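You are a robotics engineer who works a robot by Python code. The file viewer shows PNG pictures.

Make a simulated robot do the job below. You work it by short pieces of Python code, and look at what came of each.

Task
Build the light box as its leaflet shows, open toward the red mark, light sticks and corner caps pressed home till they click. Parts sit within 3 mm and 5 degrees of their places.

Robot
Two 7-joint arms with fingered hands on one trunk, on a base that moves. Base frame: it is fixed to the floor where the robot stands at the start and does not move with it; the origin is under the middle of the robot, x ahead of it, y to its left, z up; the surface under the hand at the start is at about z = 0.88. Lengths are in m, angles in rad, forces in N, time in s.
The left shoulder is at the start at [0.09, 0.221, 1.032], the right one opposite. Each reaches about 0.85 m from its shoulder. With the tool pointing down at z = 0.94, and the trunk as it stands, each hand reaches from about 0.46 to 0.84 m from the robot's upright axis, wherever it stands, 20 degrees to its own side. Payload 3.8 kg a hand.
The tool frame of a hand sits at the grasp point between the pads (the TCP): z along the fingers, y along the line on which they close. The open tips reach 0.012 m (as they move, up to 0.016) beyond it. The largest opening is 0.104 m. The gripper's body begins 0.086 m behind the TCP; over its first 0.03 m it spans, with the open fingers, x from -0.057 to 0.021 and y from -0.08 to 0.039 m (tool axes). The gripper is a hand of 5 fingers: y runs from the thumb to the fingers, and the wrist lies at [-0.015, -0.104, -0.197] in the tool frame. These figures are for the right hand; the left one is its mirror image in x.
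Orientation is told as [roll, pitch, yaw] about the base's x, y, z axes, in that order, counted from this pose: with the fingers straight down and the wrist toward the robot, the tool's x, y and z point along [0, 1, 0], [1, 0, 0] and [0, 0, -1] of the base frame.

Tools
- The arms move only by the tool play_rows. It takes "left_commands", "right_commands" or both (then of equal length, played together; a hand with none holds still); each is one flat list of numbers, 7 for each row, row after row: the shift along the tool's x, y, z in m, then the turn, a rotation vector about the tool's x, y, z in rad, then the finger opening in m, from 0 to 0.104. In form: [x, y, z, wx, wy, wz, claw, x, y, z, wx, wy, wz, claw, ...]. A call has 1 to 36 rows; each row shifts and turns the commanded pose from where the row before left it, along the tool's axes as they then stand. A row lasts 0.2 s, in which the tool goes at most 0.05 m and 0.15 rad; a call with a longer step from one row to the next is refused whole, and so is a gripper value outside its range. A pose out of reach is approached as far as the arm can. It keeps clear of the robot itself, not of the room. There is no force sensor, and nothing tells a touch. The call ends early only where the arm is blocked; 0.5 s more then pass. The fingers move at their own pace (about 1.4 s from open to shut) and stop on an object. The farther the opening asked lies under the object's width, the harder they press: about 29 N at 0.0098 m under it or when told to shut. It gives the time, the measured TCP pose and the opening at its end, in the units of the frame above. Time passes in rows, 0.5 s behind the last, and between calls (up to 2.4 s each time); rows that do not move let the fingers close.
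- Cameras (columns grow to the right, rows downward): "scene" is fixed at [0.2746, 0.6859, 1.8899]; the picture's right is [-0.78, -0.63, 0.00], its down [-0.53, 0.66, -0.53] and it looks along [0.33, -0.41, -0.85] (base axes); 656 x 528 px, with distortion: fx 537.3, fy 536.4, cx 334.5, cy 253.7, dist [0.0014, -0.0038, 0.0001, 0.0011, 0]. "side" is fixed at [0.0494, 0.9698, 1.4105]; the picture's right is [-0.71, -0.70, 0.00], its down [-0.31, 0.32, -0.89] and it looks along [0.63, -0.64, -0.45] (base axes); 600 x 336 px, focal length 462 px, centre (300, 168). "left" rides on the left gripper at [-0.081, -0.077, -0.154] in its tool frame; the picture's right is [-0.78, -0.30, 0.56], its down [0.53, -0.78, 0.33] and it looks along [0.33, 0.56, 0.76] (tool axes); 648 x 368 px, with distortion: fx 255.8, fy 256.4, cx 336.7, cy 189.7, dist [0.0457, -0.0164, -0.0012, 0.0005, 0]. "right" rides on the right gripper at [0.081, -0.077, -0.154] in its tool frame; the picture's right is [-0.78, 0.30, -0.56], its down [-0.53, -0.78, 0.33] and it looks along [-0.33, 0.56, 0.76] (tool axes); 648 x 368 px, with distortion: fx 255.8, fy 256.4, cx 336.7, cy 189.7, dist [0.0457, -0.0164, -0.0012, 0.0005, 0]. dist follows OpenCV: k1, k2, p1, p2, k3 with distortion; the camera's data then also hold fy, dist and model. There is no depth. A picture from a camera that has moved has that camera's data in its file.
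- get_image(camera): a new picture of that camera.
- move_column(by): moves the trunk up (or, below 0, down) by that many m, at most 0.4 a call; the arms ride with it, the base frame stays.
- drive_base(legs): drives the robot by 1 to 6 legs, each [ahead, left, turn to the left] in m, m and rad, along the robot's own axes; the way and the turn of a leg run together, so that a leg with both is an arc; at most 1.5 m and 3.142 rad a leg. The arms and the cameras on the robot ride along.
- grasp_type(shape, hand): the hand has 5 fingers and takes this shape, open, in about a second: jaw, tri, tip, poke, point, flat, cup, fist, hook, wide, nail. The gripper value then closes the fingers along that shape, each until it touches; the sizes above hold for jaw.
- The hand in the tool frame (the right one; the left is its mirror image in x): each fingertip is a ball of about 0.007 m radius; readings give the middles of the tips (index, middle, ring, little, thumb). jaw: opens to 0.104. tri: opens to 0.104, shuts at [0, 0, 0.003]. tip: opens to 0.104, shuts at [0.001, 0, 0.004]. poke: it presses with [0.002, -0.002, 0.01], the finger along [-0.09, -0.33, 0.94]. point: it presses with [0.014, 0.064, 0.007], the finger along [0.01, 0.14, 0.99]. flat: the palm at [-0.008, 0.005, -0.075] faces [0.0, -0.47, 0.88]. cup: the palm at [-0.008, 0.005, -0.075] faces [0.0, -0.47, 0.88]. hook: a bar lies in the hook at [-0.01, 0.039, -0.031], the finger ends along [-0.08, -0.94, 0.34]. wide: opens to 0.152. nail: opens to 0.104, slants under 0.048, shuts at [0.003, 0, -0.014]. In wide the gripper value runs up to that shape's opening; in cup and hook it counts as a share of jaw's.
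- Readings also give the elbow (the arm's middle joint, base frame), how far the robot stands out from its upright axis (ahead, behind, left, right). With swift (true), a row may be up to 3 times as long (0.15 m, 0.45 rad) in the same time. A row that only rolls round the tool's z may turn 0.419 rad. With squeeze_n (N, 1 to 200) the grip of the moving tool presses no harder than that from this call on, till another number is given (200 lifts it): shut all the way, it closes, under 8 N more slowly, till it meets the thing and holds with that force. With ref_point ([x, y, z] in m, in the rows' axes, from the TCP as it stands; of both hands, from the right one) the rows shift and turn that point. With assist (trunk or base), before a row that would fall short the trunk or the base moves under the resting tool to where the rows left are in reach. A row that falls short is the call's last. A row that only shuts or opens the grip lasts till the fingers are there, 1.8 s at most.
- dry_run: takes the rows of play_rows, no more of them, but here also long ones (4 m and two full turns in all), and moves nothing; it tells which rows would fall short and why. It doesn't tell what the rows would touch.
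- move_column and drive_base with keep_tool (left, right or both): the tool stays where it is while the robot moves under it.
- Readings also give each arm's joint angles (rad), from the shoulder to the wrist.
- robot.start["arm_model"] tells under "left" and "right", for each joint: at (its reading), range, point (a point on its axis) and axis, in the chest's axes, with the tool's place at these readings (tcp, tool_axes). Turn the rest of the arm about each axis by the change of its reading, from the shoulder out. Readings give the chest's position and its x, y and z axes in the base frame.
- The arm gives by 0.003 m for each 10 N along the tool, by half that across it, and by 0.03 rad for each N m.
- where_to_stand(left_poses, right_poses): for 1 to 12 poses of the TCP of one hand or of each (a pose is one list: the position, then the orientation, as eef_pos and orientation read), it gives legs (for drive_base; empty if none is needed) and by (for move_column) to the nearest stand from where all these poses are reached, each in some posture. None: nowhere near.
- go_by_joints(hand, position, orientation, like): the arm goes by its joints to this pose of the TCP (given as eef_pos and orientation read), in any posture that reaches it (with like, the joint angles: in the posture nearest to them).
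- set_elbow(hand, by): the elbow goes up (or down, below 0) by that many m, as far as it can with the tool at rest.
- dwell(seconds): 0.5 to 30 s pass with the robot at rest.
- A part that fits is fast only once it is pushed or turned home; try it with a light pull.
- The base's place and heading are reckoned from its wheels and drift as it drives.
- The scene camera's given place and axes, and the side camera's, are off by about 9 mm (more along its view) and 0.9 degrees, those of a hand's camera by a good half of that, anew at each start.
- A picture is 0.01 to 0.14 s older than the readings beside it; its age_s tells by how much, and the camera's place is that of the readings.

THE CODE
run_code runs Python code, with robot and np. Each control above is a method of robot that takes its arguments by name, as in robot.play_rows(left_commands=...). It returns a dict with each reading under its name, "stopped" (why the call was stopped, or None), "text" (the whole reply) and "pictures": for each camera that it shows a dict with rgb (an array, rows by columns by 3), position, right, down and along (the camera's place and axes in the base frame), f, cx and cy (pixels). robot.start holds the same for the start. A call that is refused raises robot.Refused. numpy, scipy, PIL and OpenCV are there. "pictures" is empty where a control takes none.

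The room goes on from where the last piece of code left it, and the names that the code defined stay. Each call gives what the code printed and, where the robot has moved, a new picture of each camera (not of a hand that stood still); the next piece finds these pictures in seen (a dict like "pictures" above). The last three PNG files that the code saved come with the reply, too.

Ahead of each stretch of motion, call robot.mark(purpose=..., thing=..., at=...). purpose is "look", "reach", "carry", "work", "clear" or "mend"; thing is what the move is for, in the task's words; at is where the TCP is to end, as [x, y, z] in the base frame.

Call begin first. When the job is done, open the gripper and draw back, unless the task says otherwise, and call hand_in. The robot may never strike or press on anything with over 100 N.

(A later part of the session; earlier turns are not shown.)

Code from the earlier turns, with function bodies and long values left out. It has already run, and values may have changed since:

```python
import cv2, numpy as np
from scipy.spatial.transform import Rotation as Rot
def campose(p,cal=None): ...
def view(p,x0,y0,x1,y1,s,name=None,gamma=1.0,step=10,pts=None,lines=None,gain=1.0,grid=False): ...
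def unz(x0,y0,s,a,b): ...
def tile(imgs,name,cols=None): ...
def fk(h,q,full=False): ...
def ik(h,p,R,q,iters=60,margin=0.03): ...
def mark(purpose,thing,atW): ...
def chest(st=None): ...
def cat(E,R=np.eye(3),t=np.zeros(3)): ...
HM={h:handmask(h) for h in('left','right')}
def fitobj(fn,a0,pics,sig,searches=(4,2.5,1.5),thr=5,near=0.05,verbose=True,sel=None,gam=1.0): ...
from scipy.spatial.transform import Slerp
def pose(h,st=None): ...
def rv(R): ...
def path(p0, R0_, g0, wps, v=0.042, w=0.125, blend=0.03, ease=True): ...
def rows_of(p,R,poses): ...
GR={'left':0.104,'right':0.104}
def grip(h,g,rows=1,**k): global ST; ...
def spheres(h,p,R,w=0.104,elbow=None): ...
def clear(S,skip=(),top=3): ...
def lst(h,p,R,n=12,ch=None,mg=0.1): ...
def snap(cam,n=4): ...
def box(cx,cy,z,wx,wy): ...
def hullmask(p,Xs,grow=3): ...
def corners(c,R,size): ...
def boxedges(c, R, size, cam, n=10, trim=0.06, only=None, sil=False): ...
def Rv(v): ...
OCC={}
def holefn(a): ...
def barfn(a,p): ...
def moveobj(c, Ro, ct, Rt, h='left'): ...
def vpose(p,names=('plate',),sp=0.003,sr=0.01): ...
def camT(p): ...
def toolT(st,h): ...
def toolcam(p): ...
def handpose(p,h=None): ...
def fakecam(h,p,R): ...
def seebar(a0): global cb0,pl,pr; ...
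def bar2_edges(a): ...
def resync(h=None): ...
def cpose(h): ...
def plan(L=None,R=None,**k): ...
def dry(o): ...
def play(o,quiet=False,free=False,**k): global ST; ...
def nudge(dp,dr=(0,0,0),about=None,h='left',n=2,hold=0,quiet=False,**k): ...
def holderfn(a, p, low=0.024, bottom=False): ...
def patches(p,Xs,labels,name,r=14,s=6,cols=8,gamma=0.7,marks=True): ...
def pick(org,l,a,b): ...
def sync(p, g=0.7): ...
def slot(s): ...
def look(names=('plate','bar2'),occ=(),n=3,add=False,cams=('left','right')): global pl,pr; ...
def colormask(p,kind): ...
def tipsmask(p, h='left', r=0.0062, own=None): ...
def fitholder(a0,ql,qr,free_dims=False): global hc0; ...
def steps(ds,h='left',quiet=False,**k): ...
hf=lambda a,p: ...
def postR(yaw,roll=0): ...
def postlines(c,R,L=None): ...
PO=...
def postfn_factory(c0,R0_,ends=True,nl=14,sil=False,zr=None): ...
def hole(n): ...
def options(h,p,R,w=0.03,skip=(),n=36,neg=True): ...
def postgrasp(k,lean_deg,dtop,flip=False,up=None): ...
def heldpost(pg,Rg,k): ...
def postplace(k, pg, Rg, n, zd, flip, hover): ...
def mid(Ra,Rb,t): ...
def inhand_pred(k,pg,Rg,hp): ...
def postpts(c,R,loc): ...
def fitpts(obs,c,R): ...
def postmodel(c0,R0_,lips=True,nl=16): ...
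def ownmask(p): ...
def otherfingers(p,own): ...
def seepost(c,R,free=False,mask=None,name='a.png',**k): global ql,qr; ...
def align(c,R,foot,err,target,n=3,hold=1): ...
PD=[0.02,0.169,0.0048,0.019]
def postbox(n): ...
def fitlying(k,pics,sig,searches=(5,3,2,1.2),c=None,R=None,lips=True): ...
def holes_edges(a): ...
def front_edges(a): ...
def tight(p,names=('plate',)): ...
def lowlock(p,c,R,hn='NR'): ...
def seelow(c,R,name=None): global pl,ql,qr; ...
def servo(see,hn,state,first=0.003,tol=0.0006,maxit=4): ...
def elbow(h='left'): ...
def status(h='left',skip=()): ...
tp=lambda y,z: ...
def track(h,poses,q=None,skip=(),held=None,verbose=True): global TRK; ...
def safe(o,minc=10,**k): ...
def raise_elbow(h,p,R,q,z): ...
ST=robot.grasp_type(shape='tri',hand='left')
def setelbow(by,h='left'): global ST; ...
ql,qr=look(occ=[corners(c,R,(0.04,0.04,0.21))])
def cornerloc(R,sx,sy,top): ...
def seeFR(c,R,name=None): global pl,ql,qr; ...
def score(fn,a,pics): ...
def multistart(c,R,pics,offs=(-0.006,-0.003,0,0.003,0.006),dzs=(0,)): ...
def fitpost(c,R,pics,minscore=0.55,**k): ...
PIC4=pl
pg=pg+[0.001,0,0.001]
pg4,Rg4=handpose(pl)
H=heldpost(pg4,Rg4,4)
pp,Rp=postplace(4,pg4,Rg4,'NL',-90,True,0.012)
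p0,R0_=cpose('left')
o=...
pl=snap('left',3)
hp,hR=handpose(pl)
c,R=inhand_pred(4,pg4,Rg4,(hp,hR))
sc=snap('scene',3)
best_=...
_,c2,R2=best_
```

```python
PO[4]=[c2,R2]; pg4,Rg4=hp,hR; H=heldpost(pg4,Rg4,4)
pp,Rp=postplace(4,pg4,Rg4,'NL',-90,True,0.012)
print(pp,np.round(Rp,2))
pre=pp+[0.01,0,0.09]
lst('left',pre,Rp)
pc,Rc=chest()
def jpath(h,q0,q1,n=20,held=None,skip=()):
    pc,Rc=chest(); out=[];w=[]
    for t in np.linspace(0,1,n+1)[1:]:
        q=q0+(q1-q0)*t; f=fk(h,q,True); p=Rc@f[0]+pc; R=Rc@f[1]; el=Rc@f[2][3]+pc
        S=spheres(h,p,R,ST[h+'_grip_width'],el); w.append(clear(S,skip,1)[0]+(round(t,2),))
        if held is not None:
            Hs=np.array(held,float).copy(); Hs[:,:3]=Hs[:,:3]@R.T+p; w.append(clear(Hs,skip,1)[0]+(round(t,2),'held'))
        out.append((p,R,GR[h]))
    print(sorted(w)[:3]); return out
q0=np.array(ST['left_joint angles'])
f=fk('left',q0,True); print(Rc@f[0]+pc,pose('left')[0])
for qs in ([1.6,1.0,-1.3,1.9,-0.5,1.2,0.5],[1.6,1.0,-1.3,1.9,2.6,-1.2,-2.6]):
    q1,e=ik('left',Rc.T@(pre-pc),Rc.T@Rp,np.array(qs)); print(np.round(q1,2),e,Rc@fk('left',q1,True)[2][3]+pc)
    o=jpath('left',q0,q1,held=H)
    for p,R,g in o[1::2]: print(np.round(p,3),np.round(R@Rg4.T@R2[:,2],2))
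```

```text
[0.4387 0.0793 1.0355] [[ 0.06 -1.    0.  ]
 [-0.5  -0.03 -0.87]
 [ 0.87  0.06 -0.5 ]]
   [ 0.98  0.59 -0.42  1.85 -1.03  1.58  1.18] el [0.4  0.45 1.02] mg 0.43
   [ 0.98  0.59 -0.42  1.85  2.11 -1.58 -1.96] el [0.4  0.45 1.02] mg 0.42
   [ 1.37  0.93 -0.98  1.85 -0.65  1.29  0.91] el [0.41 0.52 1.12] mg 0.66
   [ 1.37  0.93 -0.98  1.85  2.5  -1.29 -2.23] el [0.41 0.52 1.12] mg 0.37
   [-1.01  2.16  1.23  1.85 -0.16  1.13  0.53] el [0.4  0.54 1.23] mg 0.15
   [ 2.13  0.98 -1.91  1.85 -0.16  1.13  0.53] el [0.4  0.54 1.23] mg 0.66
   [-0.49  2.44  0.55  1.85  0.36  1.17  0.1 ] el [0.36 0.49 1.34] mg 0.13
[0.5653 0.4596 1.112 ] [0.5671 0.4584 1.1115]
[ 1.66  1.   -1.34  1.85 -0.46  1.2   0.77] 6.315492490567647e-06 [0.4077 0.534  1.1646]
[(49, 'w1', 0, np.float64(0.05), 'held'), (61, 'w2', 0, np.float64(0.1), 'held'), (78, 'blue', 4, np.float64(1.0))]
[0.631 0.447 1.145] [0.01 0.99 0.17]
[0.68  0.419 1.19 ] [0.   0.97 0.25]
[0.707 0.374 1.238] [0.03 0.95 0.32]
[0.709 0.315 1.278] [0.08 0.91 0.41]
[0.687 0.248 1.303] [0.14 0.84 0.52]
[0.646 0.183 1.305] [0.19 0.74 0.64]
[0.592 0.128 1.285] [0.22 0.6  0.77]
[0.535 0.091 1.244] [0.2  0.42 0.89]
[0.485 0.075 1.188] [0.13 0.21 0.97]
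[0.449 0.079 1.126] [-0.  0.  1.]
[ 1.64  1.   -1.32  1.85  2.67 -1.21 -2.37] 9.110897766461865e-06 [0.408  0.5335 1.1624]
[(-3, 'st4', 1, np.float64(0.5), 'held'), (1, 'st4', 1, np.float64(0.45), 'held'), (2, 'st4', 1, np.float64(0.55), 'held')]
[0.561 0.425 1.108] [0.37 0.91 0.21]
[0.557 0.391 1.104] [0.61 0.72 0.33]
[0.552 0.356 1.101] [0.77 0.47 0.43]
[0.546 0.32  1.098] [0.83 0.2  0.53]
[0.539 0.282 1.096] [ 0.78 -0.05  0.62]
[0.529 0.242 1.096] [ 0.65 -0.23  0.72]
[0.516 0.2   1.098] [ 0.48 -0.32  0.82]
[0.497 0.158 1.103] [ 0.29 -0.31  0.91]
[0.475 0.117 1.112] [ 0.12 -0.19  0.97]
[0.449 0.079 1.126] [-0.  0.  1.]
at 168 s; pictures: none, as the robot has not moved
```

```python
def jrows(h,q0,q1,target=None,v=0.04,w=0.12):
    pc,Rc=chest(); ts=np.linspace(0,1,201); P=[];Rs=[]
    for t in ts:
        f=fk(h,q0+(q1-q0)*t,True); P.append(Rc@f[0]+pc); Rs.append(Rc@f[1])
    P=np.array(P); p0,R0_=cpose(h); d0=p0-P[0]; r0=rv(R0_@Rs[0].T)
    d1=np.zeros(3) if target is None else target[0]-P[-1]; r1=np.zeros(3) if target is None else rv(target[1]@Rs[-1].T)
    P=P+np.outer(1-ts,d0)+np.outer(ts,d1); Rs=[Rv(r0*(1-t)+r1*t)@R for t,R in zip(ts,Rs)]
    c=np.r_[0,np.cumsum([max(np.linalg.norm(P[i+1]-P[i])/v,np.linalg.norm(rv(Rs[i].T@Rs[i+1]))/w) for i in range(200)])]
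    n=int(np.ceil(c[-1]))+1; wts=np.ones(n); wts[0]=wts[-1]=0.5; tt=np.cumsum(wts)/wts.sum()*c[-1]; sl=Slerp(c,Rot.from_matrix(np.array(Rs)))
    return [(np.array([np.interp(t,c,P[:,k]) for k in range(3)]),sl(min(t,c[-1])).as_matrix(),GR[h]) for t in tt]
q1,e=ik('left',Rc.T@(pre-pc),Rc.T@Rp,np.array([1.6,1.0,-1.3,1.9,-0.5,1.2,0.5]))
resync('left')
o={'left':jrows('left',q0,q1,(pre,Rp))}
safe(o,held=H)
r=robot.dry_run(left_commands=rows_of(*cpose('left'),o['left'])); print(r['text'])
```

```text
left n 30 bad [] margin 0.46 end q [ 1.92  1.01 -1.65  1.85 -0.3   1.16  0.64] elbow [0.4  0.54 1.2 ] zmin 1.14 clear [(48, 'w1', 1, 0, 'held'), (49, 'w2', 0, 1, 'held'), (59, 'w2', 0, 2, 'held')]
dry 30 rows: every row is in reach
every row is in reach
left fingertips at the last pose, as now bent (base frame): [[0.443, -0.022, 1.117], [0.442, -0.03, 1.131], [0.471, 0.017, 1.179], [0.473, 0.015, 1.192], [0.472, -0.031, 1.124]]
at 168 s; pictures: scene, side
```

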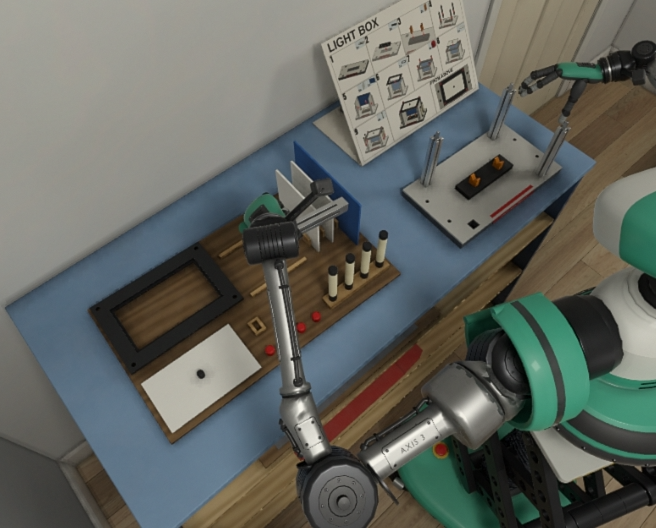

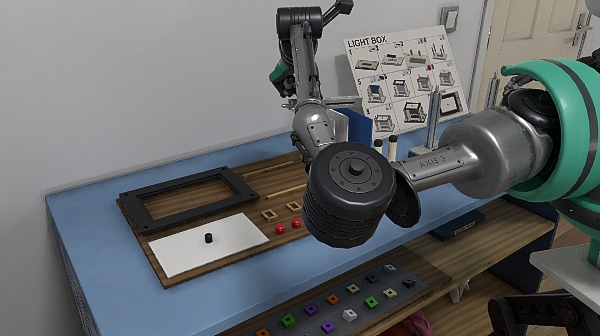

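```python
mark('carry','corner post',pp)
r=play(o,free=True); status()
if not r['stopped'] and elbow()[2]>1.1:
    resync('left')
    o=plan(L=[(pp+[0,0,0.012],Rp,None,0.03)])
    if safe(o,held=H,minc=8): play(o,free=True); status()
pl=snap('left',3); c,R=inhand_pred(4,pg4,Rg4,handpose(pl)); pr=snap('right',3)
tile([view(pl,0,0,648,368,1.5,step=50,lines=postlines(c,R)),view(pr,0,0,648,368,1.5,step=50,lines=postlines(c,R))],'a.png',cols=1)
```

```text
left miss mm [ 0.7 -1.3 -0.2] deg [ 0.02 -0.1   0.1 ] w 12.9 q [ 1.84  1.01 -1.56  1.85 -0.35  1.16  0.68] t 174.5
elbow [0.404 0.537 1.19 ] q [ 1.84  1.01 -1.56  1.85 -0.35  1.16  0.68] clear [(78, 'blue', 4), (82, 'st4', 4), (100, 'st3', 4), (112, 'pFL', 29)]
left n 4 bad [] margin 0.60 end q [ 1.71  1.04 -1.63  1.91 -0.41  1.08  0.54] elbow [0.4  0.54 1.17] zmin 1.17 clear [(12, 'st4', 4, 3), (18, 'plate', 0, 3, 'held'), (22, 'st4', 4, 2)]
dry 4 rows: every row is in reach
left miss mm [-0.8  0.1  2. ] deg [-0.04 -0.1   0.16] w 12.9 q [ 1.74  1.04 -1.65  1.92 -0.4   1.07  0.54] t 175.7
elbow [0.402 0.543 1.17 ] q [ 1.74  1.04 -1.65  1.92 -0.4   1.07  0.54] clear [(13, 'st4', 4), (41, 'blue', 4), (48, 'st3', 4), (88, 'st2', 4)]
at 176 s; pictures: scene, left, side, a.png
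```

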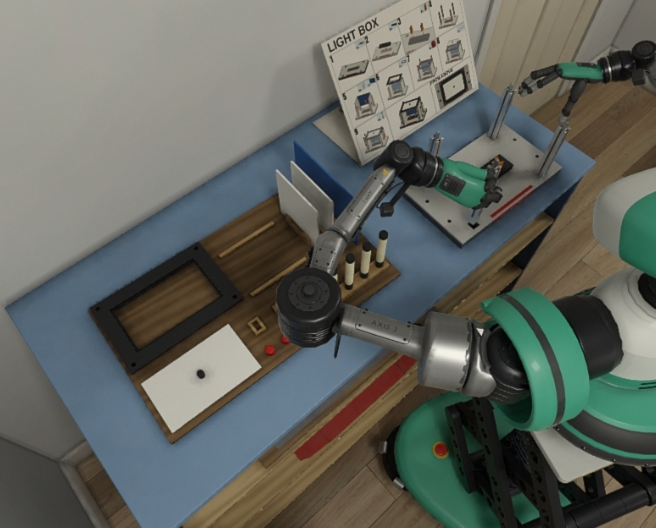

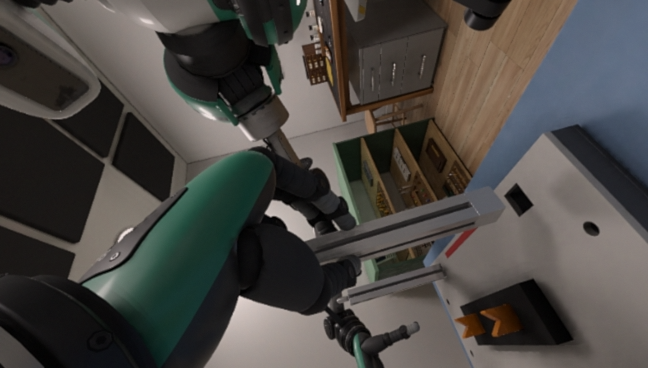

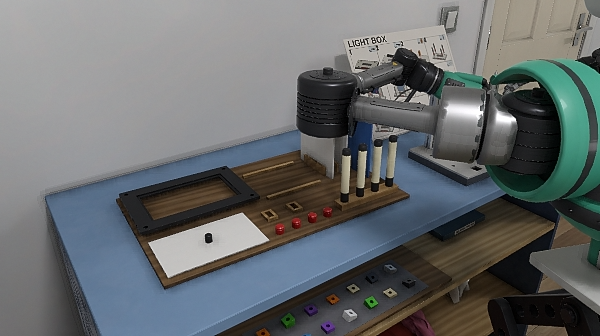

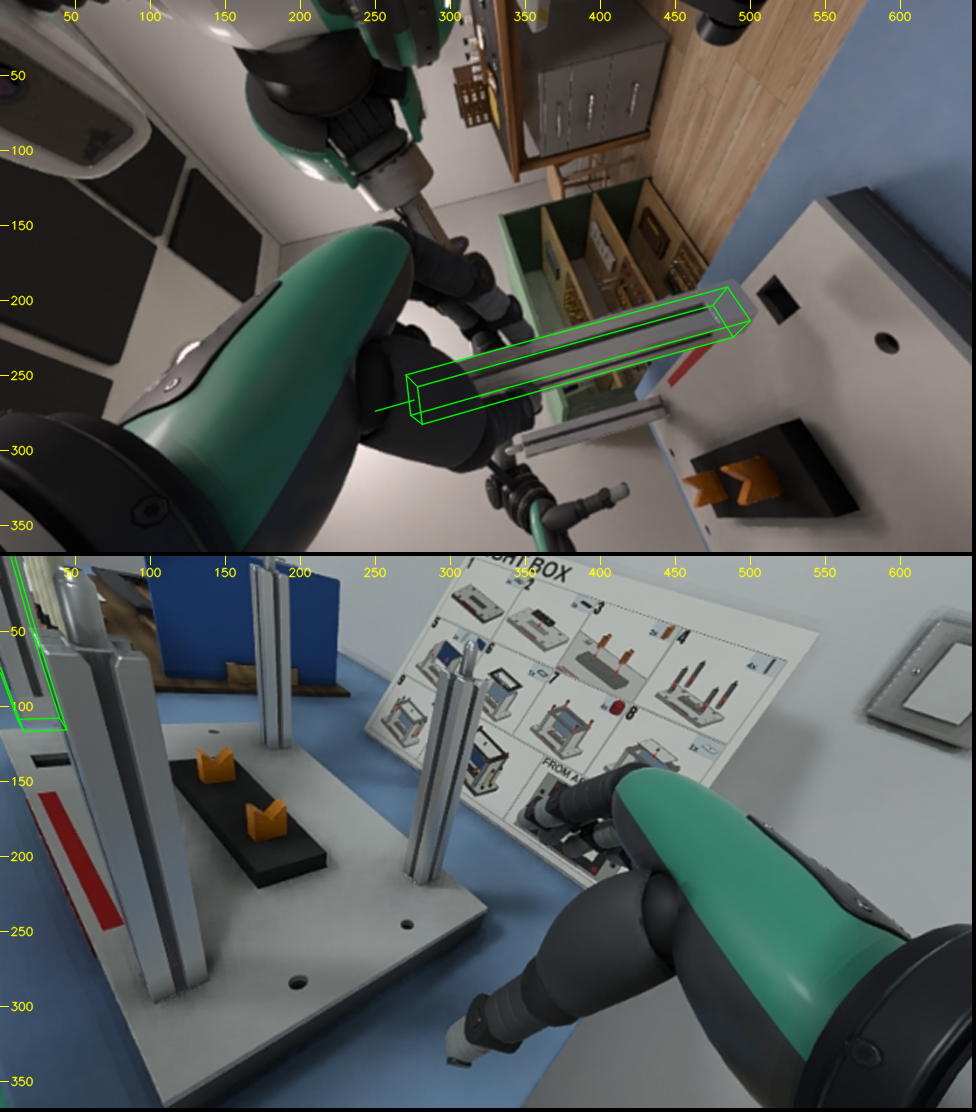

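```python
def seeNL(c,R,name=None):
    global ql,qr,pl
    ql,qr=look(occ=[corners(c,R,(0.026,0.026,0.2))])
    ql['mask']=ownmask(ql); qr['mask']=HM['right']|otherfingers(qr,ql)|hullmask(qr,[OCC['pNR']],2)
    out=fitpost(c,R,[ql,qr],searches=(4,2,1.2),name=name,zoom=(2,2)); hp,hR=handpose(ql)
    print('hand',np.round(hp*1000,1),'in hand',np.round((out[0]-hp)@hR*1000,1),np.round(hR.T@out[1][:,2],3)); return out
g=handpose(pl)[0]; dR=Rv(np.array([0.03,0,0])); 
state=seeNL(c,R,'a.png')
hp,hR=handpose(ql)
for dz in (0,-0.012,-0.024,-0.034,-0.044):
    S=spheres('left',hp+[0,0,dz],hR,0.012); print(dz,np.round(S[4],3),clear(S,(),3))
```

```text
left {'plate': 45, 'bar2': 16} d [-0.9  0.3 -0.3 -0.8  0.3  2.1]
right {'plate': 71, 'bar2': 6} d [ 0.1  0.4 -0.3  0.7 -0.2  0.9]
fit [ 440.9   74.9 1017.    51.2    2.9  115.    20.   169.     4.8   19. ] sd [ 0.4  1.2  0.3 18.6  7.7  9.2  0.   0.   0.   0. ] n [73, 23] med 0.11
foot [440.7  79.2 932.6] turn needed deg [-2.92 -0.02 -6.69]
quality 0.73
hand [ 438.4   80.1 1049.4] in hand [-25.3  -4.1  20.7] [ 0.89   0.053 -0.452]
0 [0.509 0.257 1.052 0.028] [(12, 'st4', 4), (40, 'blue', 4), (48, 'st3', 4)]
-0.012 [0.509 0.257 1.04  0.028] [(5, 'st4', 4), (39, 'blue', 4), (44, 'st3', 4)]
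-0.024 [0.509 0.257 1.028 0.028] [(2, 'st4', 4), (39, 'blue', 5), (42, 'st3', 4)]
-0.034 [0.509 0.257 1.018 0.028] [(1, 'st4', 4), (34, 'blue', 5), (42, 'st3', 4)]
-0.044 [0.509 0.257 1.008 0.028] [(1, 'st4', 4), (30, 'blue', 5), (42, 'st3', 4)]
at 176 s; pictures: a.png
```

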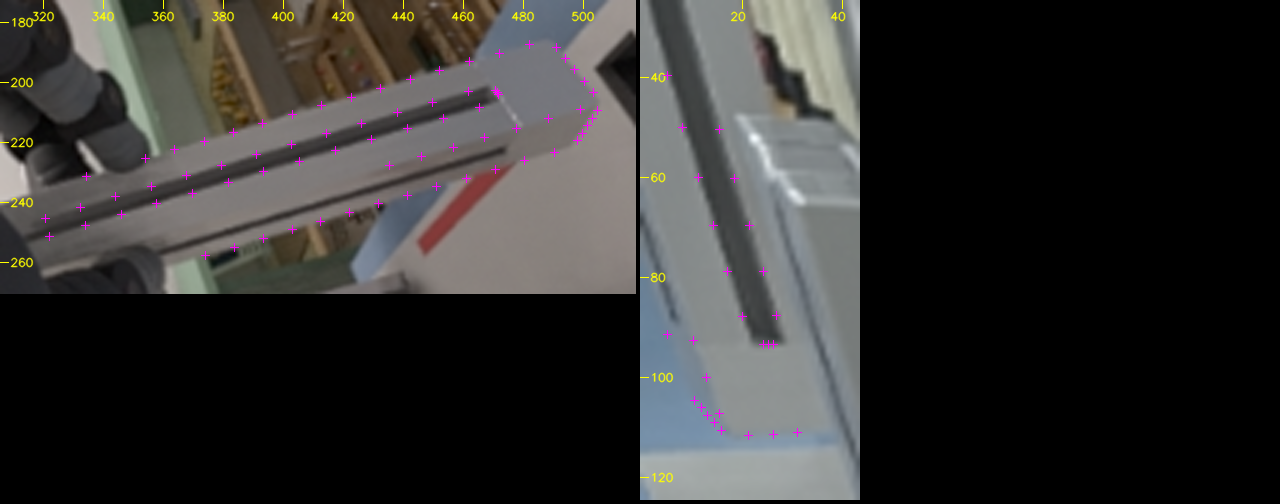

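```python
c2,R2,foot,err=state; H_=hole('NL'); tgt=H_+[0,0,0.004]
pc_,Rc_=cpose('left'); pe=tgt+Rv(err)@(pc_-foot); Re=Rv(err)@Rc_
ps=path(pc_,Rc_,0.0,[(pe+[0,0,0.01],Re,None,0.012),(pe+[0,0,-0.024],Re,None,0.012)]); track('left',ps)
if TRK['clear']>=8:
    state,ok=servo(seeNL,'NL',state,first=0.004); print(ok); status()
    view(ql,440,160,560,260,8,'a.png',gamma=0.7,lines=postlines(state[0],state[1])+[box(*H_,0.0208,0.0208)])
```

```text
left n 6 bad [] margin 0.61 end q [ 1.62  0.96 -1.67  1.81 -0.39  1.16  0.33] elbow [0.41 0.52 1.15] zmin 1.15 clear [(13, 'st4', 4, 0), (18, 'st4', 4, 1), (22, 'st4', 4, 2)]
off [ -1.8 -12.1 -27. ]
nudge cmd [ -1.5  -5.9 -23.2] read [ -1.4  -7.2 -23.4] off [-0.5 -1.2  1.3] rot cmd [-2.92 -0.02 -6.69] off [-0.01  0.25  0.32] w 0.0132
left {'plate': 30, 'bar2': 8} d [ 0.3 -0.6 -0.9 -0.1  2.3  1.5]
right {'plate': 66, 'bar2': 6} d [ 0.3  0.3 -0.3  1.   0.2  0.8]
fit [438.6  67.3 994.2  -5.6   9.4  -2.3  20.  169.    4.8  19. ] sd [0.2 0.5 0.2 8.  3.4 7.9 0.  0.  0.  0. ] n [75, 41] med 0.11
foot [437.8  66.9 909.7] turn needed deg [ 0.32 -0.54  0.13]
quality 0.77
hand [ 436.7   73.9 1026.5] in hand [-25.7  -4.3  20.2] [ 0.887  0.048 -0.459]
off [ 1.1  0.3 -4.2]
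nudge cmd [ 1.1  0.3 -3. ] read [-0.2  1.  -4.8] off [-1.7 -0.5 -0.6] rot cmd [0. 0. 0.] off [-0.02  0.14  0.32] w 0.0135
left {'plate': 31, 'bar2': 8} d [ 0.3 -0.9 -0.2  0.3  1.7  1.7]
right {'plate': 66, 'bar2': 6} d [ 0.3  0.2 -0.3  1.2  0.2  0.8]
fit [440.7  68.6 991.5  21.9 -31.3 -25.1  20.  169.    4.8  19. ] sd [0.2 0.5 0.3 8.  3.2 8.1 0.  0.  0.  0. ] n [75, 40] med 0.12
foot [442.6  69.9 907. ] turn needed deg [-0.94  1.25  1.57]
quality 0.73
hand [ 437.7   74.5 1022.9] in hand [-25.2  -5.3  19.2] [ 0.897  0.077 -0.435]
off [-3.7 -2.8 -1.4]
nudge cmd [-1.3 -1.  -0. ] read [ 0.4 -0.3  1.5] off [-0.1  0.2  0.9] rot cmd [-0.94  1.25  1.57] off [-0.13  0.22 -0.03] w 0.0134
left {'plate': 29, 'bar2': 8} d [ 0.  -0.5 -0.2  0.   3.3 -0.1]
right {'plate': 66, 'bar2': 6} d [ 0.3  0.3 -0.3  1.1  0.4  0.9]
fit [439.9  67.4 991.7   1.7 -14.8 -13.6  20.  169.    4.8  19. ] sd [0.2 0.5 0.2 7.9 3.1 7.7 0.  0.  0.  0. ] n [78, 44] med 0.10
foot [441.2  67.5 907.2] turn needed deg [-0.1   0.85  0.78]
quality 0.75
hand [ 436.9   73.5 1022.9] in hand [-25.1  -5.8  18.8] [ 0.897  0.092 -0.433]
off [-2.3 -0.4 -1.6]
nudge cmd [-0.7 -0.2  0. ] read [-0.4  0.1 -0.4] off [0.2 0.6 0.5] rot cmd [-0.1   0.85  0.78] off [-0.12  0.01 -0.28] w 0.0134
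left {'plate': 30, 'bar2': 7} d [-0.5 -1.1 -0.2 -1.7  0.6  3.1]
right {'plate': 66, 'bar2': 6} d [ 0.3  0.4 -0.3  1.1  0.3  0.8]
fit [439.5  66.9 991.6   7.9 -13.   -1.5  20.  169.    4.8  19. ] sd [0.2 0.6 0.3 8.9 3.5 7.8 0.  0.  0.  0. ] n [76, 43] med 0.10
foot [440.6  67.6 907.1] turn needed deg [-0.45  0.75  0.09]
quality 0.77
hand [ 436.8   73.5 1022.6] in hand [-24.8  -5.9  19.2] [ 0.899  0.102 -0.425]
off [-1.7 -0.4 -1.5]
False
elbow [0.41  0.531 1.15 ] q [ 1.62  0.99 -1.63  1.83 -0.35  1.14  0.37] clear [(18, 'st4', 4), (29, 'blue', 5), (58, 'st3', 4), (66, 'st2', 33)]
at 179 s; pictures: scene, left, side, a.png
```

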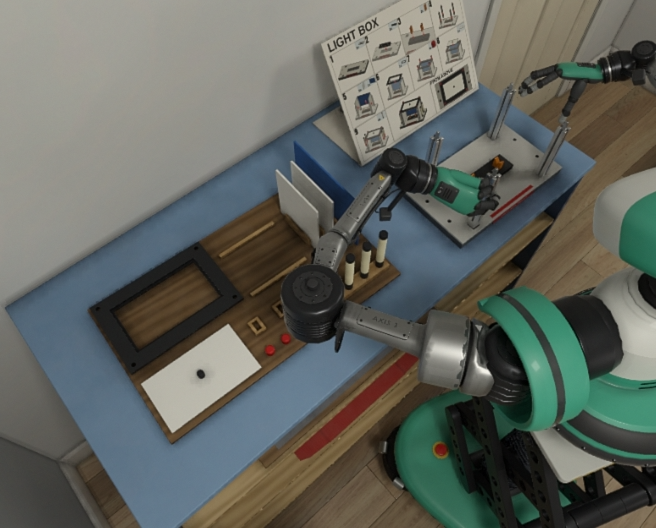

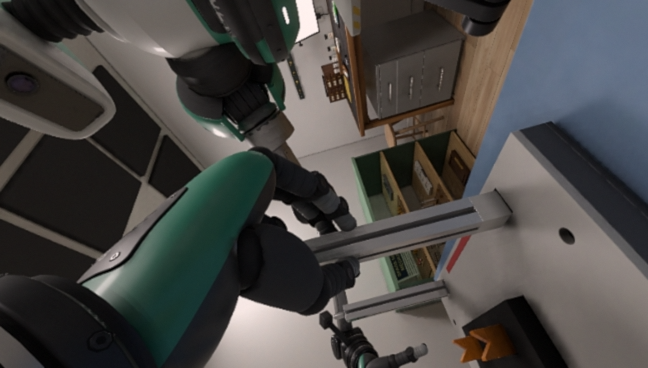

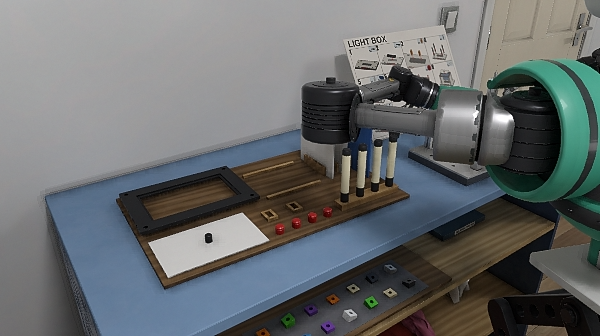

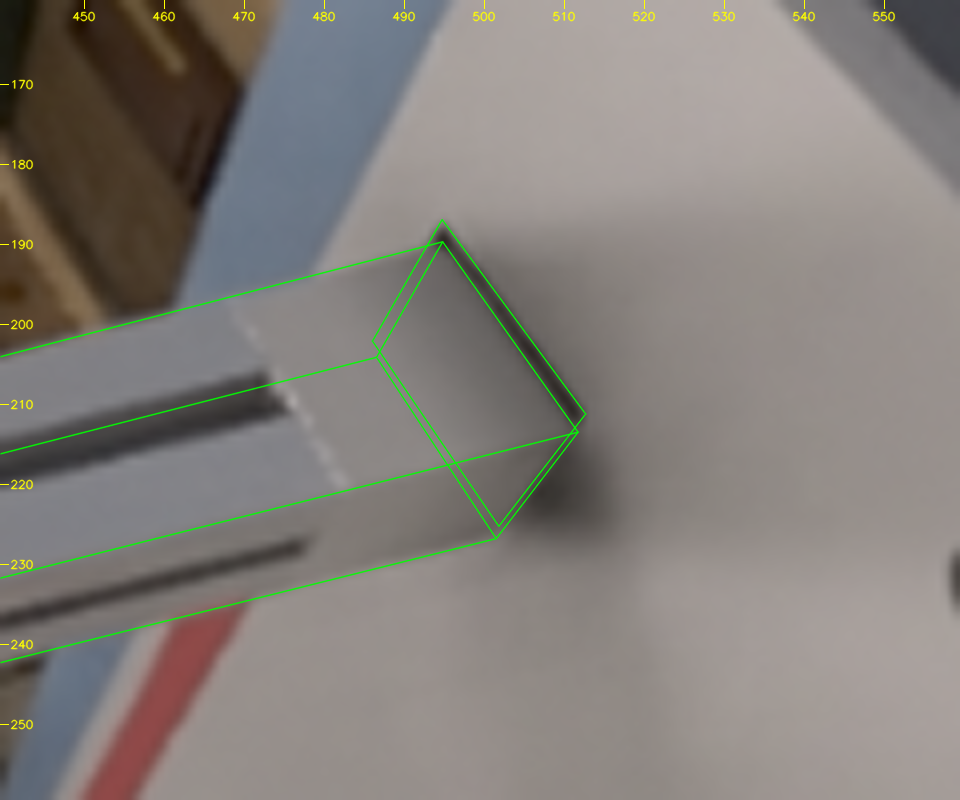

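```python
state=seeNL(state[0],state[1]); print(ST['left_fingertips'], pl['st']['left_fingertips'])
tile([view(ql,300,170,400,290,6,gamma=0.7),view(qr,0,85,60,150,11,gamma=0.7,lines=postlines(state[0],state[1])+[box(*H_,0.0208,0.0208)]),view(qr,0,85,60,150,11,gamma=0.7)],'a.png')
```

```text
left {'plate': 30, 'bar2': 7} d [-0.5 -1.1 -0.2 -1.7  0.9  3. ]
right {'plate': 66, 'bar2': 6} d [ 0.3  0.4 -0.3  1.2  0.2  0.8]
fit [439.5  66.9 991.6  -0.5  -0.1   0.5  20.  169.    4.8  19. ] sd [0.2 0.6 0.3 8.8 3.6 7.9 0.  0.  0.  0. ] n [76, 43] med 0.10
foot [440.6  67.5 907.1] turn needed deg [-0.43  0.75  0.06]
quality 0.76
hand [ 436.8   73.5 1022.7] in hand [-24.8  -5.8  19.2] [ 0.899  0.102 -0.426]
[[-0.0093, 0.0108, 0.0035], [0.0085, 0.0122, 0.0042], [0.0246, -0.0042, -0.0652], [0.0358, -0.0052, -0.0702], [0.0013, -0.0178, 0.0032]] [[-0.0093, 0.0108, 0.0035], [0.0085, 0.0122, 0.0042], [0.0246, -0.0042, -0.0652], [0.0358, -0.0052, -0.0702], [0.0013, -0.0178, 0.0032]]
at 179 s; pictures: a.png
```

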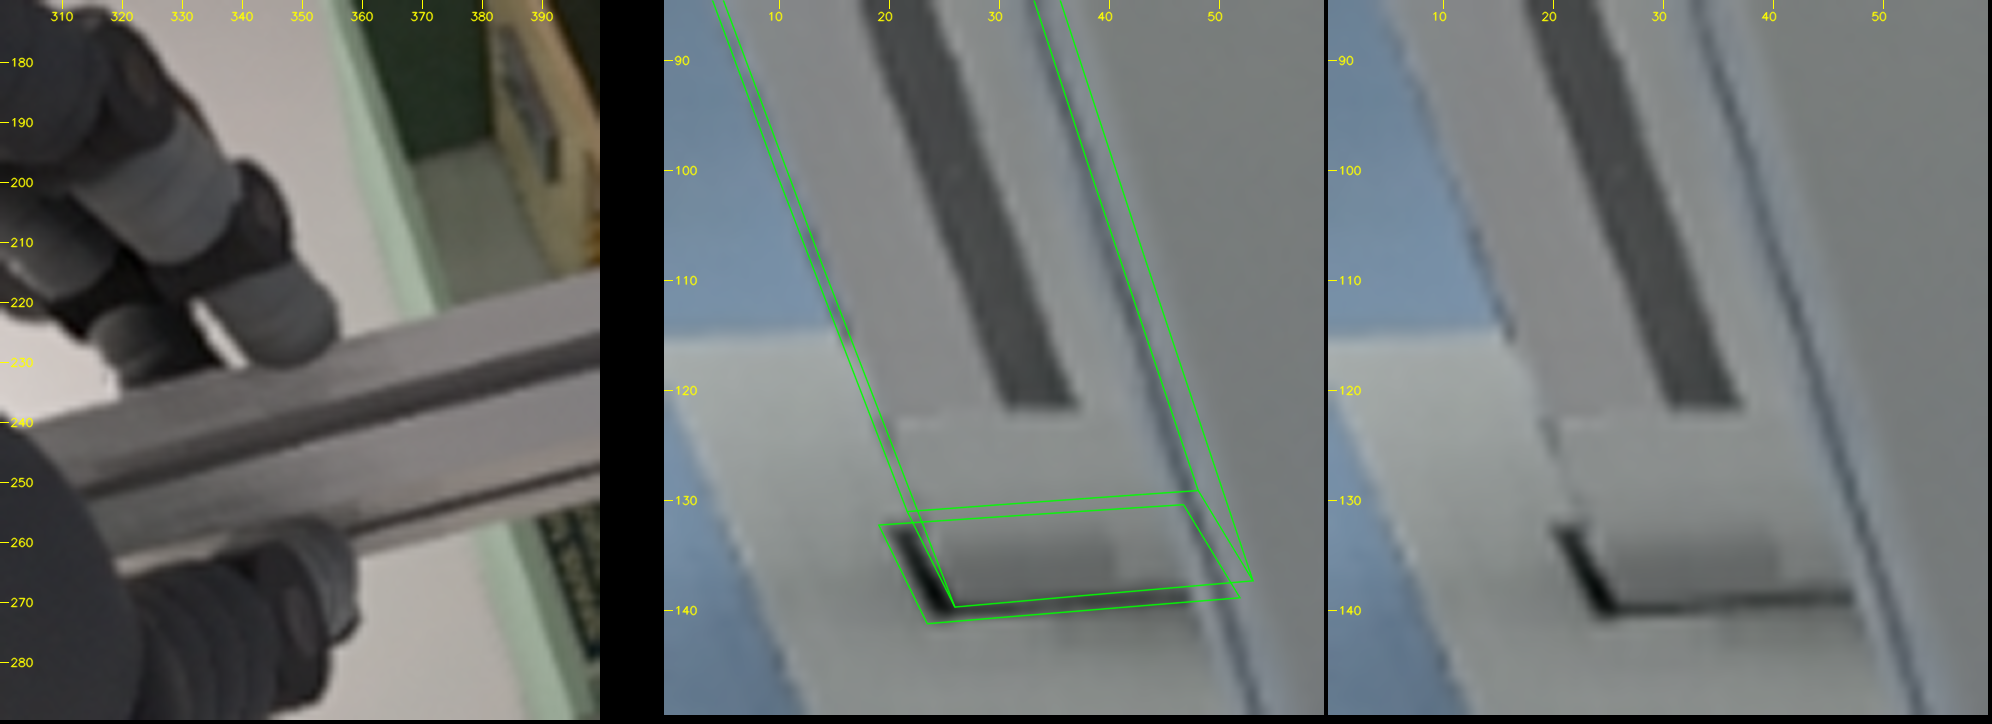

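```python
d=np.array([-0.0016,-0.0004,0.0003]); nudge(d,n=1,hold=1)
state=seeNL(state[0]+d,state[1]); print('off',np.round((H_-state[2])*1000,1))
```

```text
nudge cmd [-1.6 -0.4  0.3] read [-1.5 -0.3  1.3] off [0.3 0.6 1.5] rot cmd [0. 0. 0.] off [-0.12  0.01 -0.28] w 0.0135
left {'plate': 29, 'bar2': 7} d [ 0.2  0.1  0.3 -1.   0.   1.1]
right {'plate': 66, 'bar2': 6} d [ 0.1  0.3 -0.4  1.3 -0.1  0.6]
fit [438.   67.2 991.5   1.7  14.2   7.7  20.  169.    4.8  19. ] sd [0.2 0.6 0.2 9.1 3.9 8.  0.  0.  0.  0. ] n [76, 40] med 0.10
foot [437.9  67.9 907. ] turn needed deg [-0.53 -0.07 -0.38]
quality 0.75
hand [ 435.3   72.9 1022.6] in hand [-25.2  -5.8  18.5] [ 0.901  0.088 -0.425]
off [ 1.  -0.8 -1.4]
at 179 s; pictures: scene, side
```

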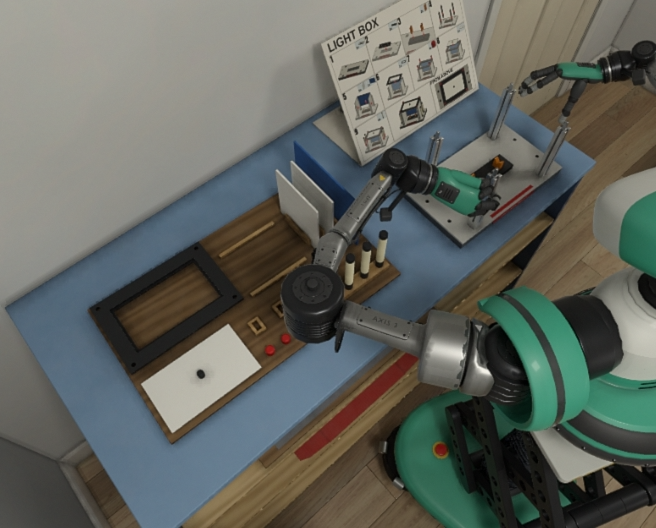

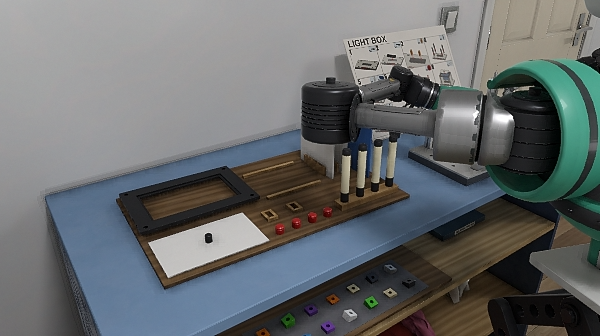

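```python
d=np.array([0.0007,-0.0007,0.0]); nudge(d,n=1,hold=1)
state=seeNL(state[0]+d,state[1]); off=H_-state[2]; print('off',np.round(off*1000,1))
if np.hypot(off[0],off[1])<0.0007:
    mark('work','corner post',cpose('left')[0]+[0,0,-0.021])
    steps([(off[0]*0.7,off[1]*0.7,-0.001),(0,0,-0.002),(0,0,-0.002)])
    state=seeNL(state[0]+[0,0,-0.005],state[1]); print('off',np.round((H_-state[2])*1000,1))
view(ql,440,160,560,260,8,'a.png',gamma=0.7,lines=postlines(state[0],state[1])+[box(*H_,0.0208,0.0208)])
```

```text
nudge cmd [ 0.7 -0.7  0. ] read [ 2.1 -1.7 -2. ] off [ 1.7 -0.3 -0.5] rot cmd [0. 0. 0.] off [-0.12 -0.05 -0.28] w 0.0135
left {'plate': 29, 'bar2': 7} d [-0.5  0.8  0.3  0.5  0.6  0.2]
right {'plate': 66, 'bar2': 6} d [ 0.1  0.3 -0.5  1.4 -0.3  0.7]
fit [438.2  66.6 991.   -1.2  -0.1   2.8  20.  169.    4.8  19. ] sd [0.2 0.5 0.3 8.7 3.4 8.3 0.  0.  0.  0. ] n [73, 42] med 0.11
foot [438.1  67.2 906.5] turn needed deg [-0.46 -0.06 -0.54]
quality 0.72
hand [ 435.6   72.6 1022.1] in hand [-25.1  -5.7  18.6] [ 0.901  0.087 -0.426]
off [ 0.8 -0.1 -0.9]
at 180 s; pictures: scene, side, a.png
```

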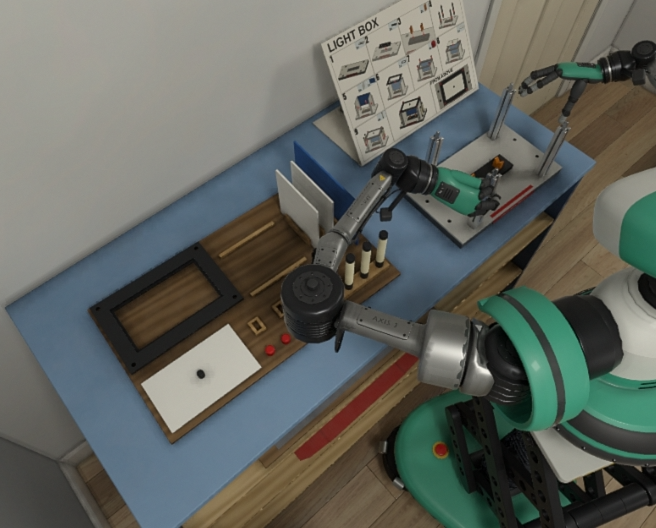

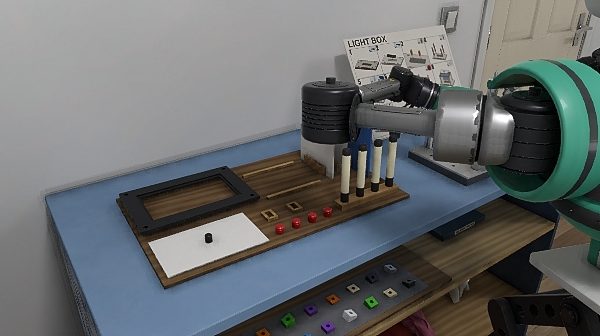

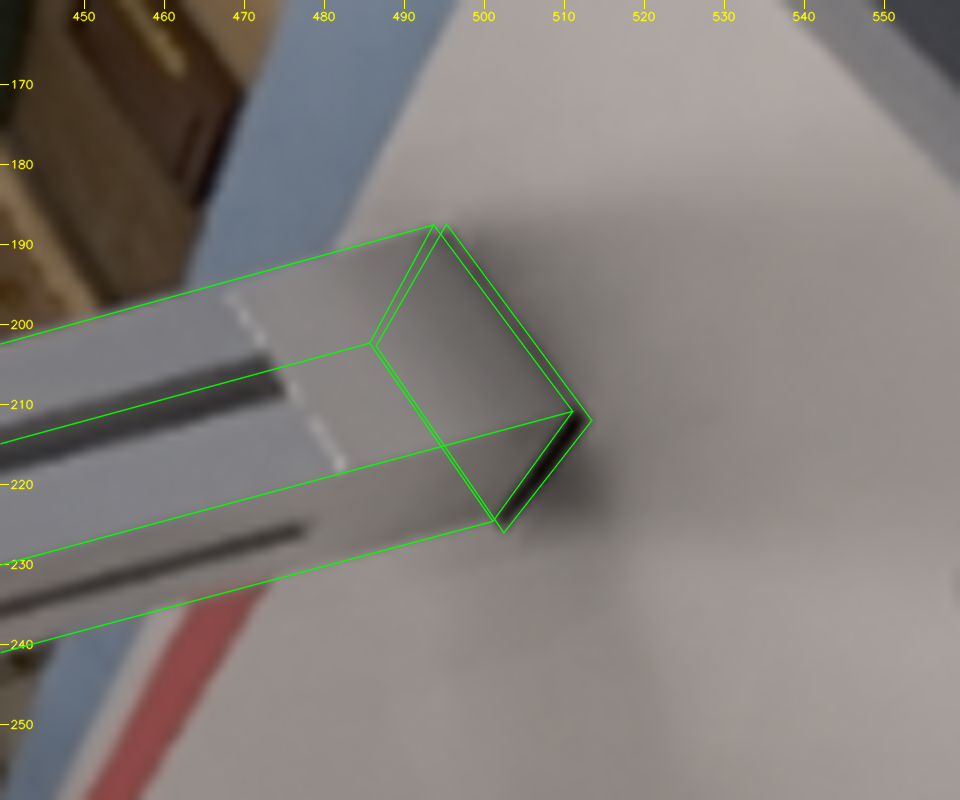

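```python
mark('work','corner post',cpose('left')[0]+[0,0,-0.020])
steps([(0.0008,-0.0001,0.0),(0,0,-0.0015),(0,0,-0.0015),(0,0,-0.002)])
state=seeNL(state[0]+[0.0008,0,-0.005],state[1]); print('off',np.round((H_-state[2])*1000,1))
view(ql,440,160,560,260,8,'a.png',gamma=0.7,lines=postlines(state[0],state[1])+[box(*H_,0.0208,0.0208)])
```

```text
steps read [-0.3 -0.8 -3.5] off [ 0.6 -1.   1. ] [-0.12 -0.05 -0.28] w 0.0135
left {'plate': 28, 'bar2': 7} d [ 0.8  0.3 -0.1 -1.3  1.7  0.4]
right {'plate': 66, 'bar2': 6} d [ 0.1  0.3 -0.4  1.3 -0.3  0.9]
fit [438.8  65.8 986.3   1.3   2.1  -3.1  20.  169.    4.8  19. ] sd [0.2 0.5 0.3 9.  3.5 8.1 0.  0.  0.  0. ] n [72, 43] med 0.11
foot [438.6  66.5 901.8] turn needed deg [-0.53 -0.18 -0.36]
quality 0.70
hand [ 436.2   71.5 1017.7] in hand [-25.5  -5.7  18.6] [ 0.901  0.084 -0.425]
off [0.3 0.6 3.8]
at 181 s; pictures: scene, left, side, a.png
```

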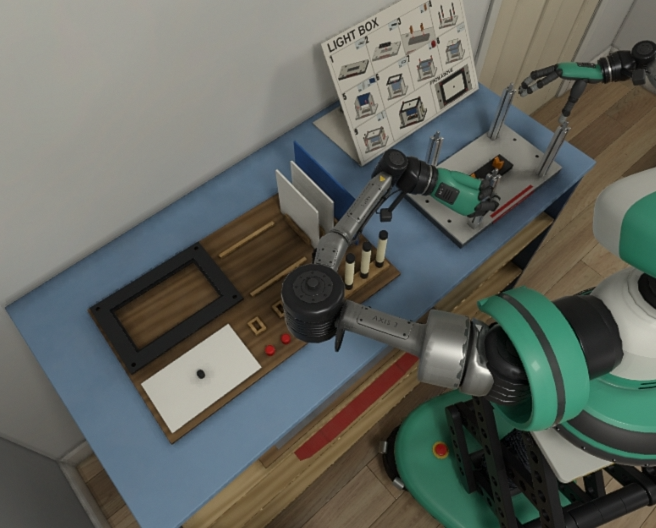

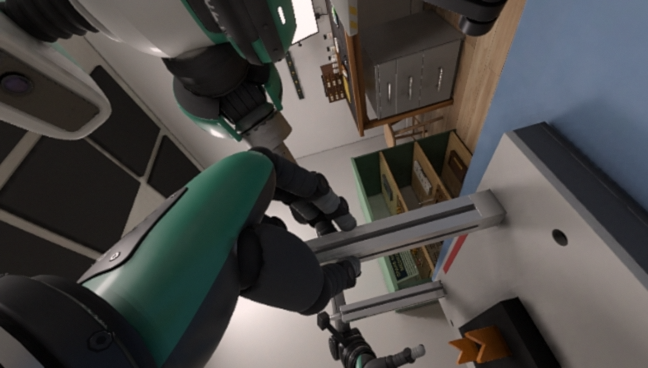

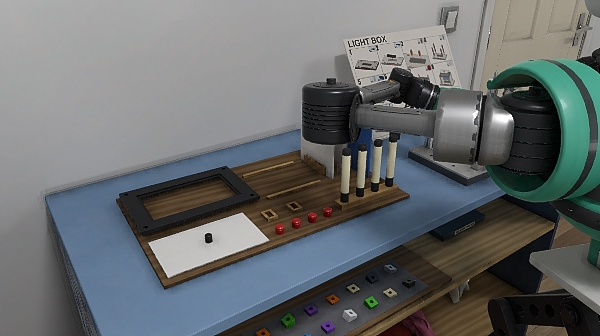

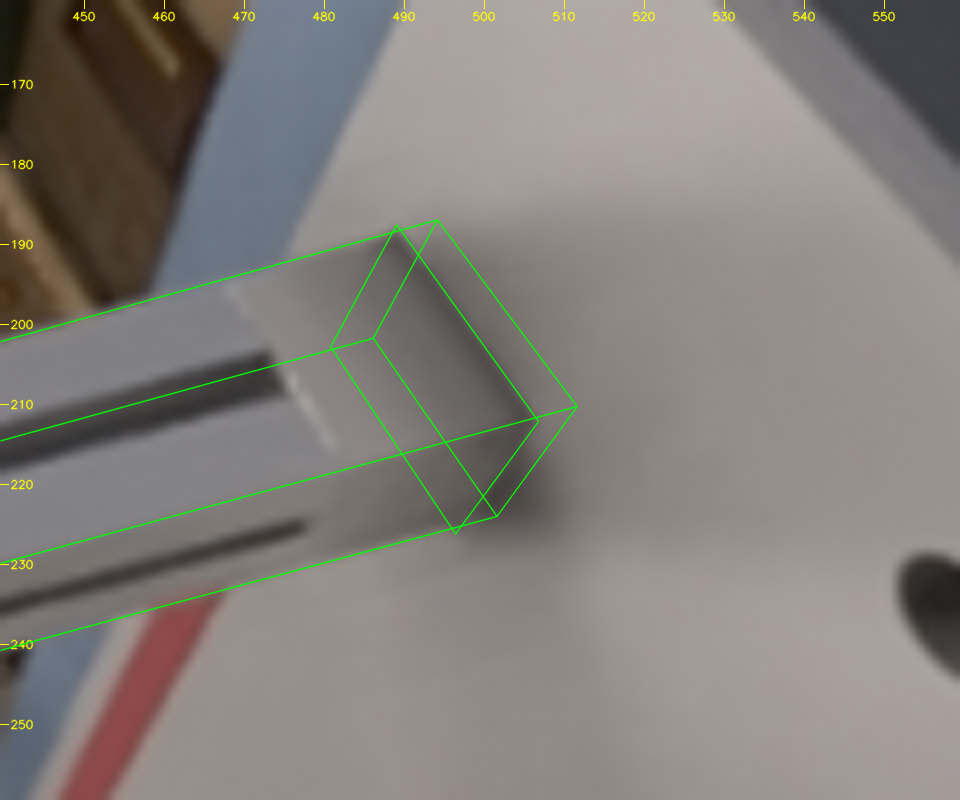

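```python
steps([(0.0001,0.0005,-0.004),(0,0.0005,-0.005),(0,0,-0.004),(0,0,-0.003)])
state=seeNL(state[0]+[0,0,-0.015],state[1]); print('off',np.round((H_-state[2])*1000,1)); status()
view(ql,440,160,560,260,8,'a.png',gamma=0.7,lines=postlines(state[0],state[1])+[box(*H_,0.0208,0.0208)])
```

```text
steps read [ -1.3   1.8 -15.7] off [-0.8 -0.2  1.3] [-0.23 -0.04 -0.27] w 0.0135
left {'plate': 25, 'bar2': 7} d [-0.4 -0.4  1.3  0.9  1.5 -0.4]
right {'plate': 66, 'bar2': 6} d [ 0.4  0.2 -0.2  1.2  1.1  0.8]
fit [439.   67.  971.2  -3.1  -1.2  -4.   20.  169.    4.8  19. ] sd [0.2 0.5 0.3 9.5 3.5 8.2 0.  0.  0.  0. ] n [63, 41] med 0.09
foot [438.8  67.5 886.7] turn needed deg [-0.35 -0.11 -0.13]
quality 0.77
hand [ 436.4   73.1 1002.5] in hand [-25.3  -5.7  18.8] [ 0.9    0.086 -0.426]
off [ 0.1 -0.4 18.9]
elbow [0.411 0.527 1.14 ] q [ 1.58  0.98 -1.64  1.82 -0.36  1.13  0.34] clear [(18, 'st4', 4), (19, 'blue', 3), (44, 'st3', 32), (51, 'st2', 33)]
at 182 s; pictures: scene, left, side, a.png
```

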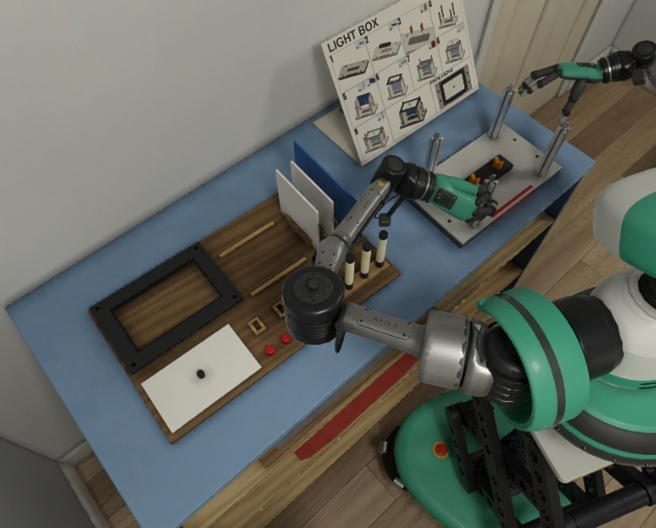

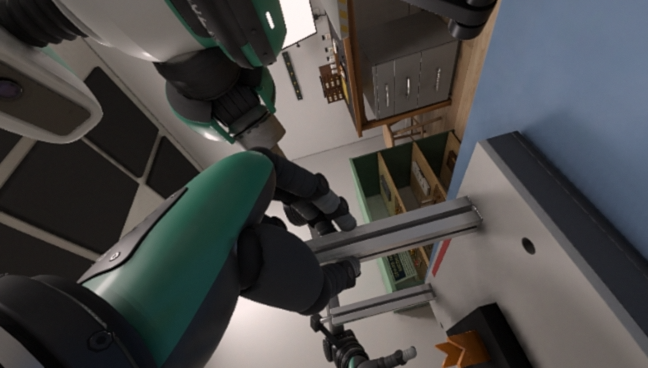

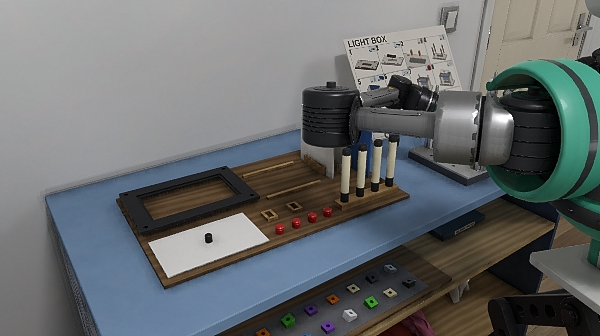

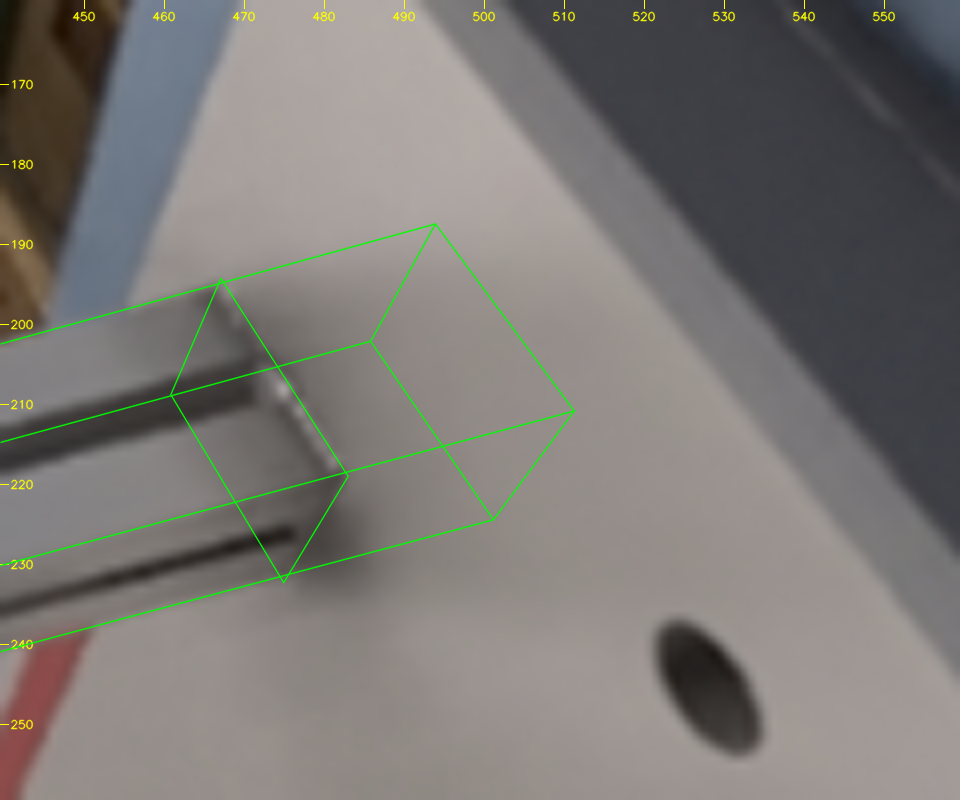

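```python
postbox('NL')
def panelmodel(c0,R0_,n=(16,1,16),trim=0.05):
    # local x = length, y = thickness, z = height
    def fn(a,p):
        R=Rv(a[3:6])@R0_; E=boxedges(c0,R0_,a[6:9],campose(p)[1],n=n,trim=trim,only=(0,2))
        return cat(E,R,a[:3])
    return fn
PN={'w1':[np.array([0.675,0.370,0.9628]),np.eye(3),np.array([0.135,0.004,0.1495])],'w2':[np.array([0.675,0.332,0.9628]),np.eye(3),np.array([0.135,0.004,0.1495])],'blue':[np.array([0.675,0.294,0.9628]),np.eye(3),np.array([0.216,0.004,0.1495])]}
def boxlines(c,R,s):
    X=corners(c,R,np.array(s)); return [X[[0,1,3,2,0]],X[[4,5,7,6,4]],X[[0,4]],X[[1,5]],X[[2,6]],X[[3,7]]]
L=sum([boxlines(*PN[k]) for k in PN],[])
view(PIC4,340,0,620,220,4.5,'a.png',step=20,gamma=0.8,lines=L)
view(PIC4,390,50,500,110,11,'b.png',step=10,gamma=0.8)
view(qr,10,0,130,100,9,'c.png',gamma=0.8)
```

```text
at 182 s; pictures: a.png, b.png, c.png
```

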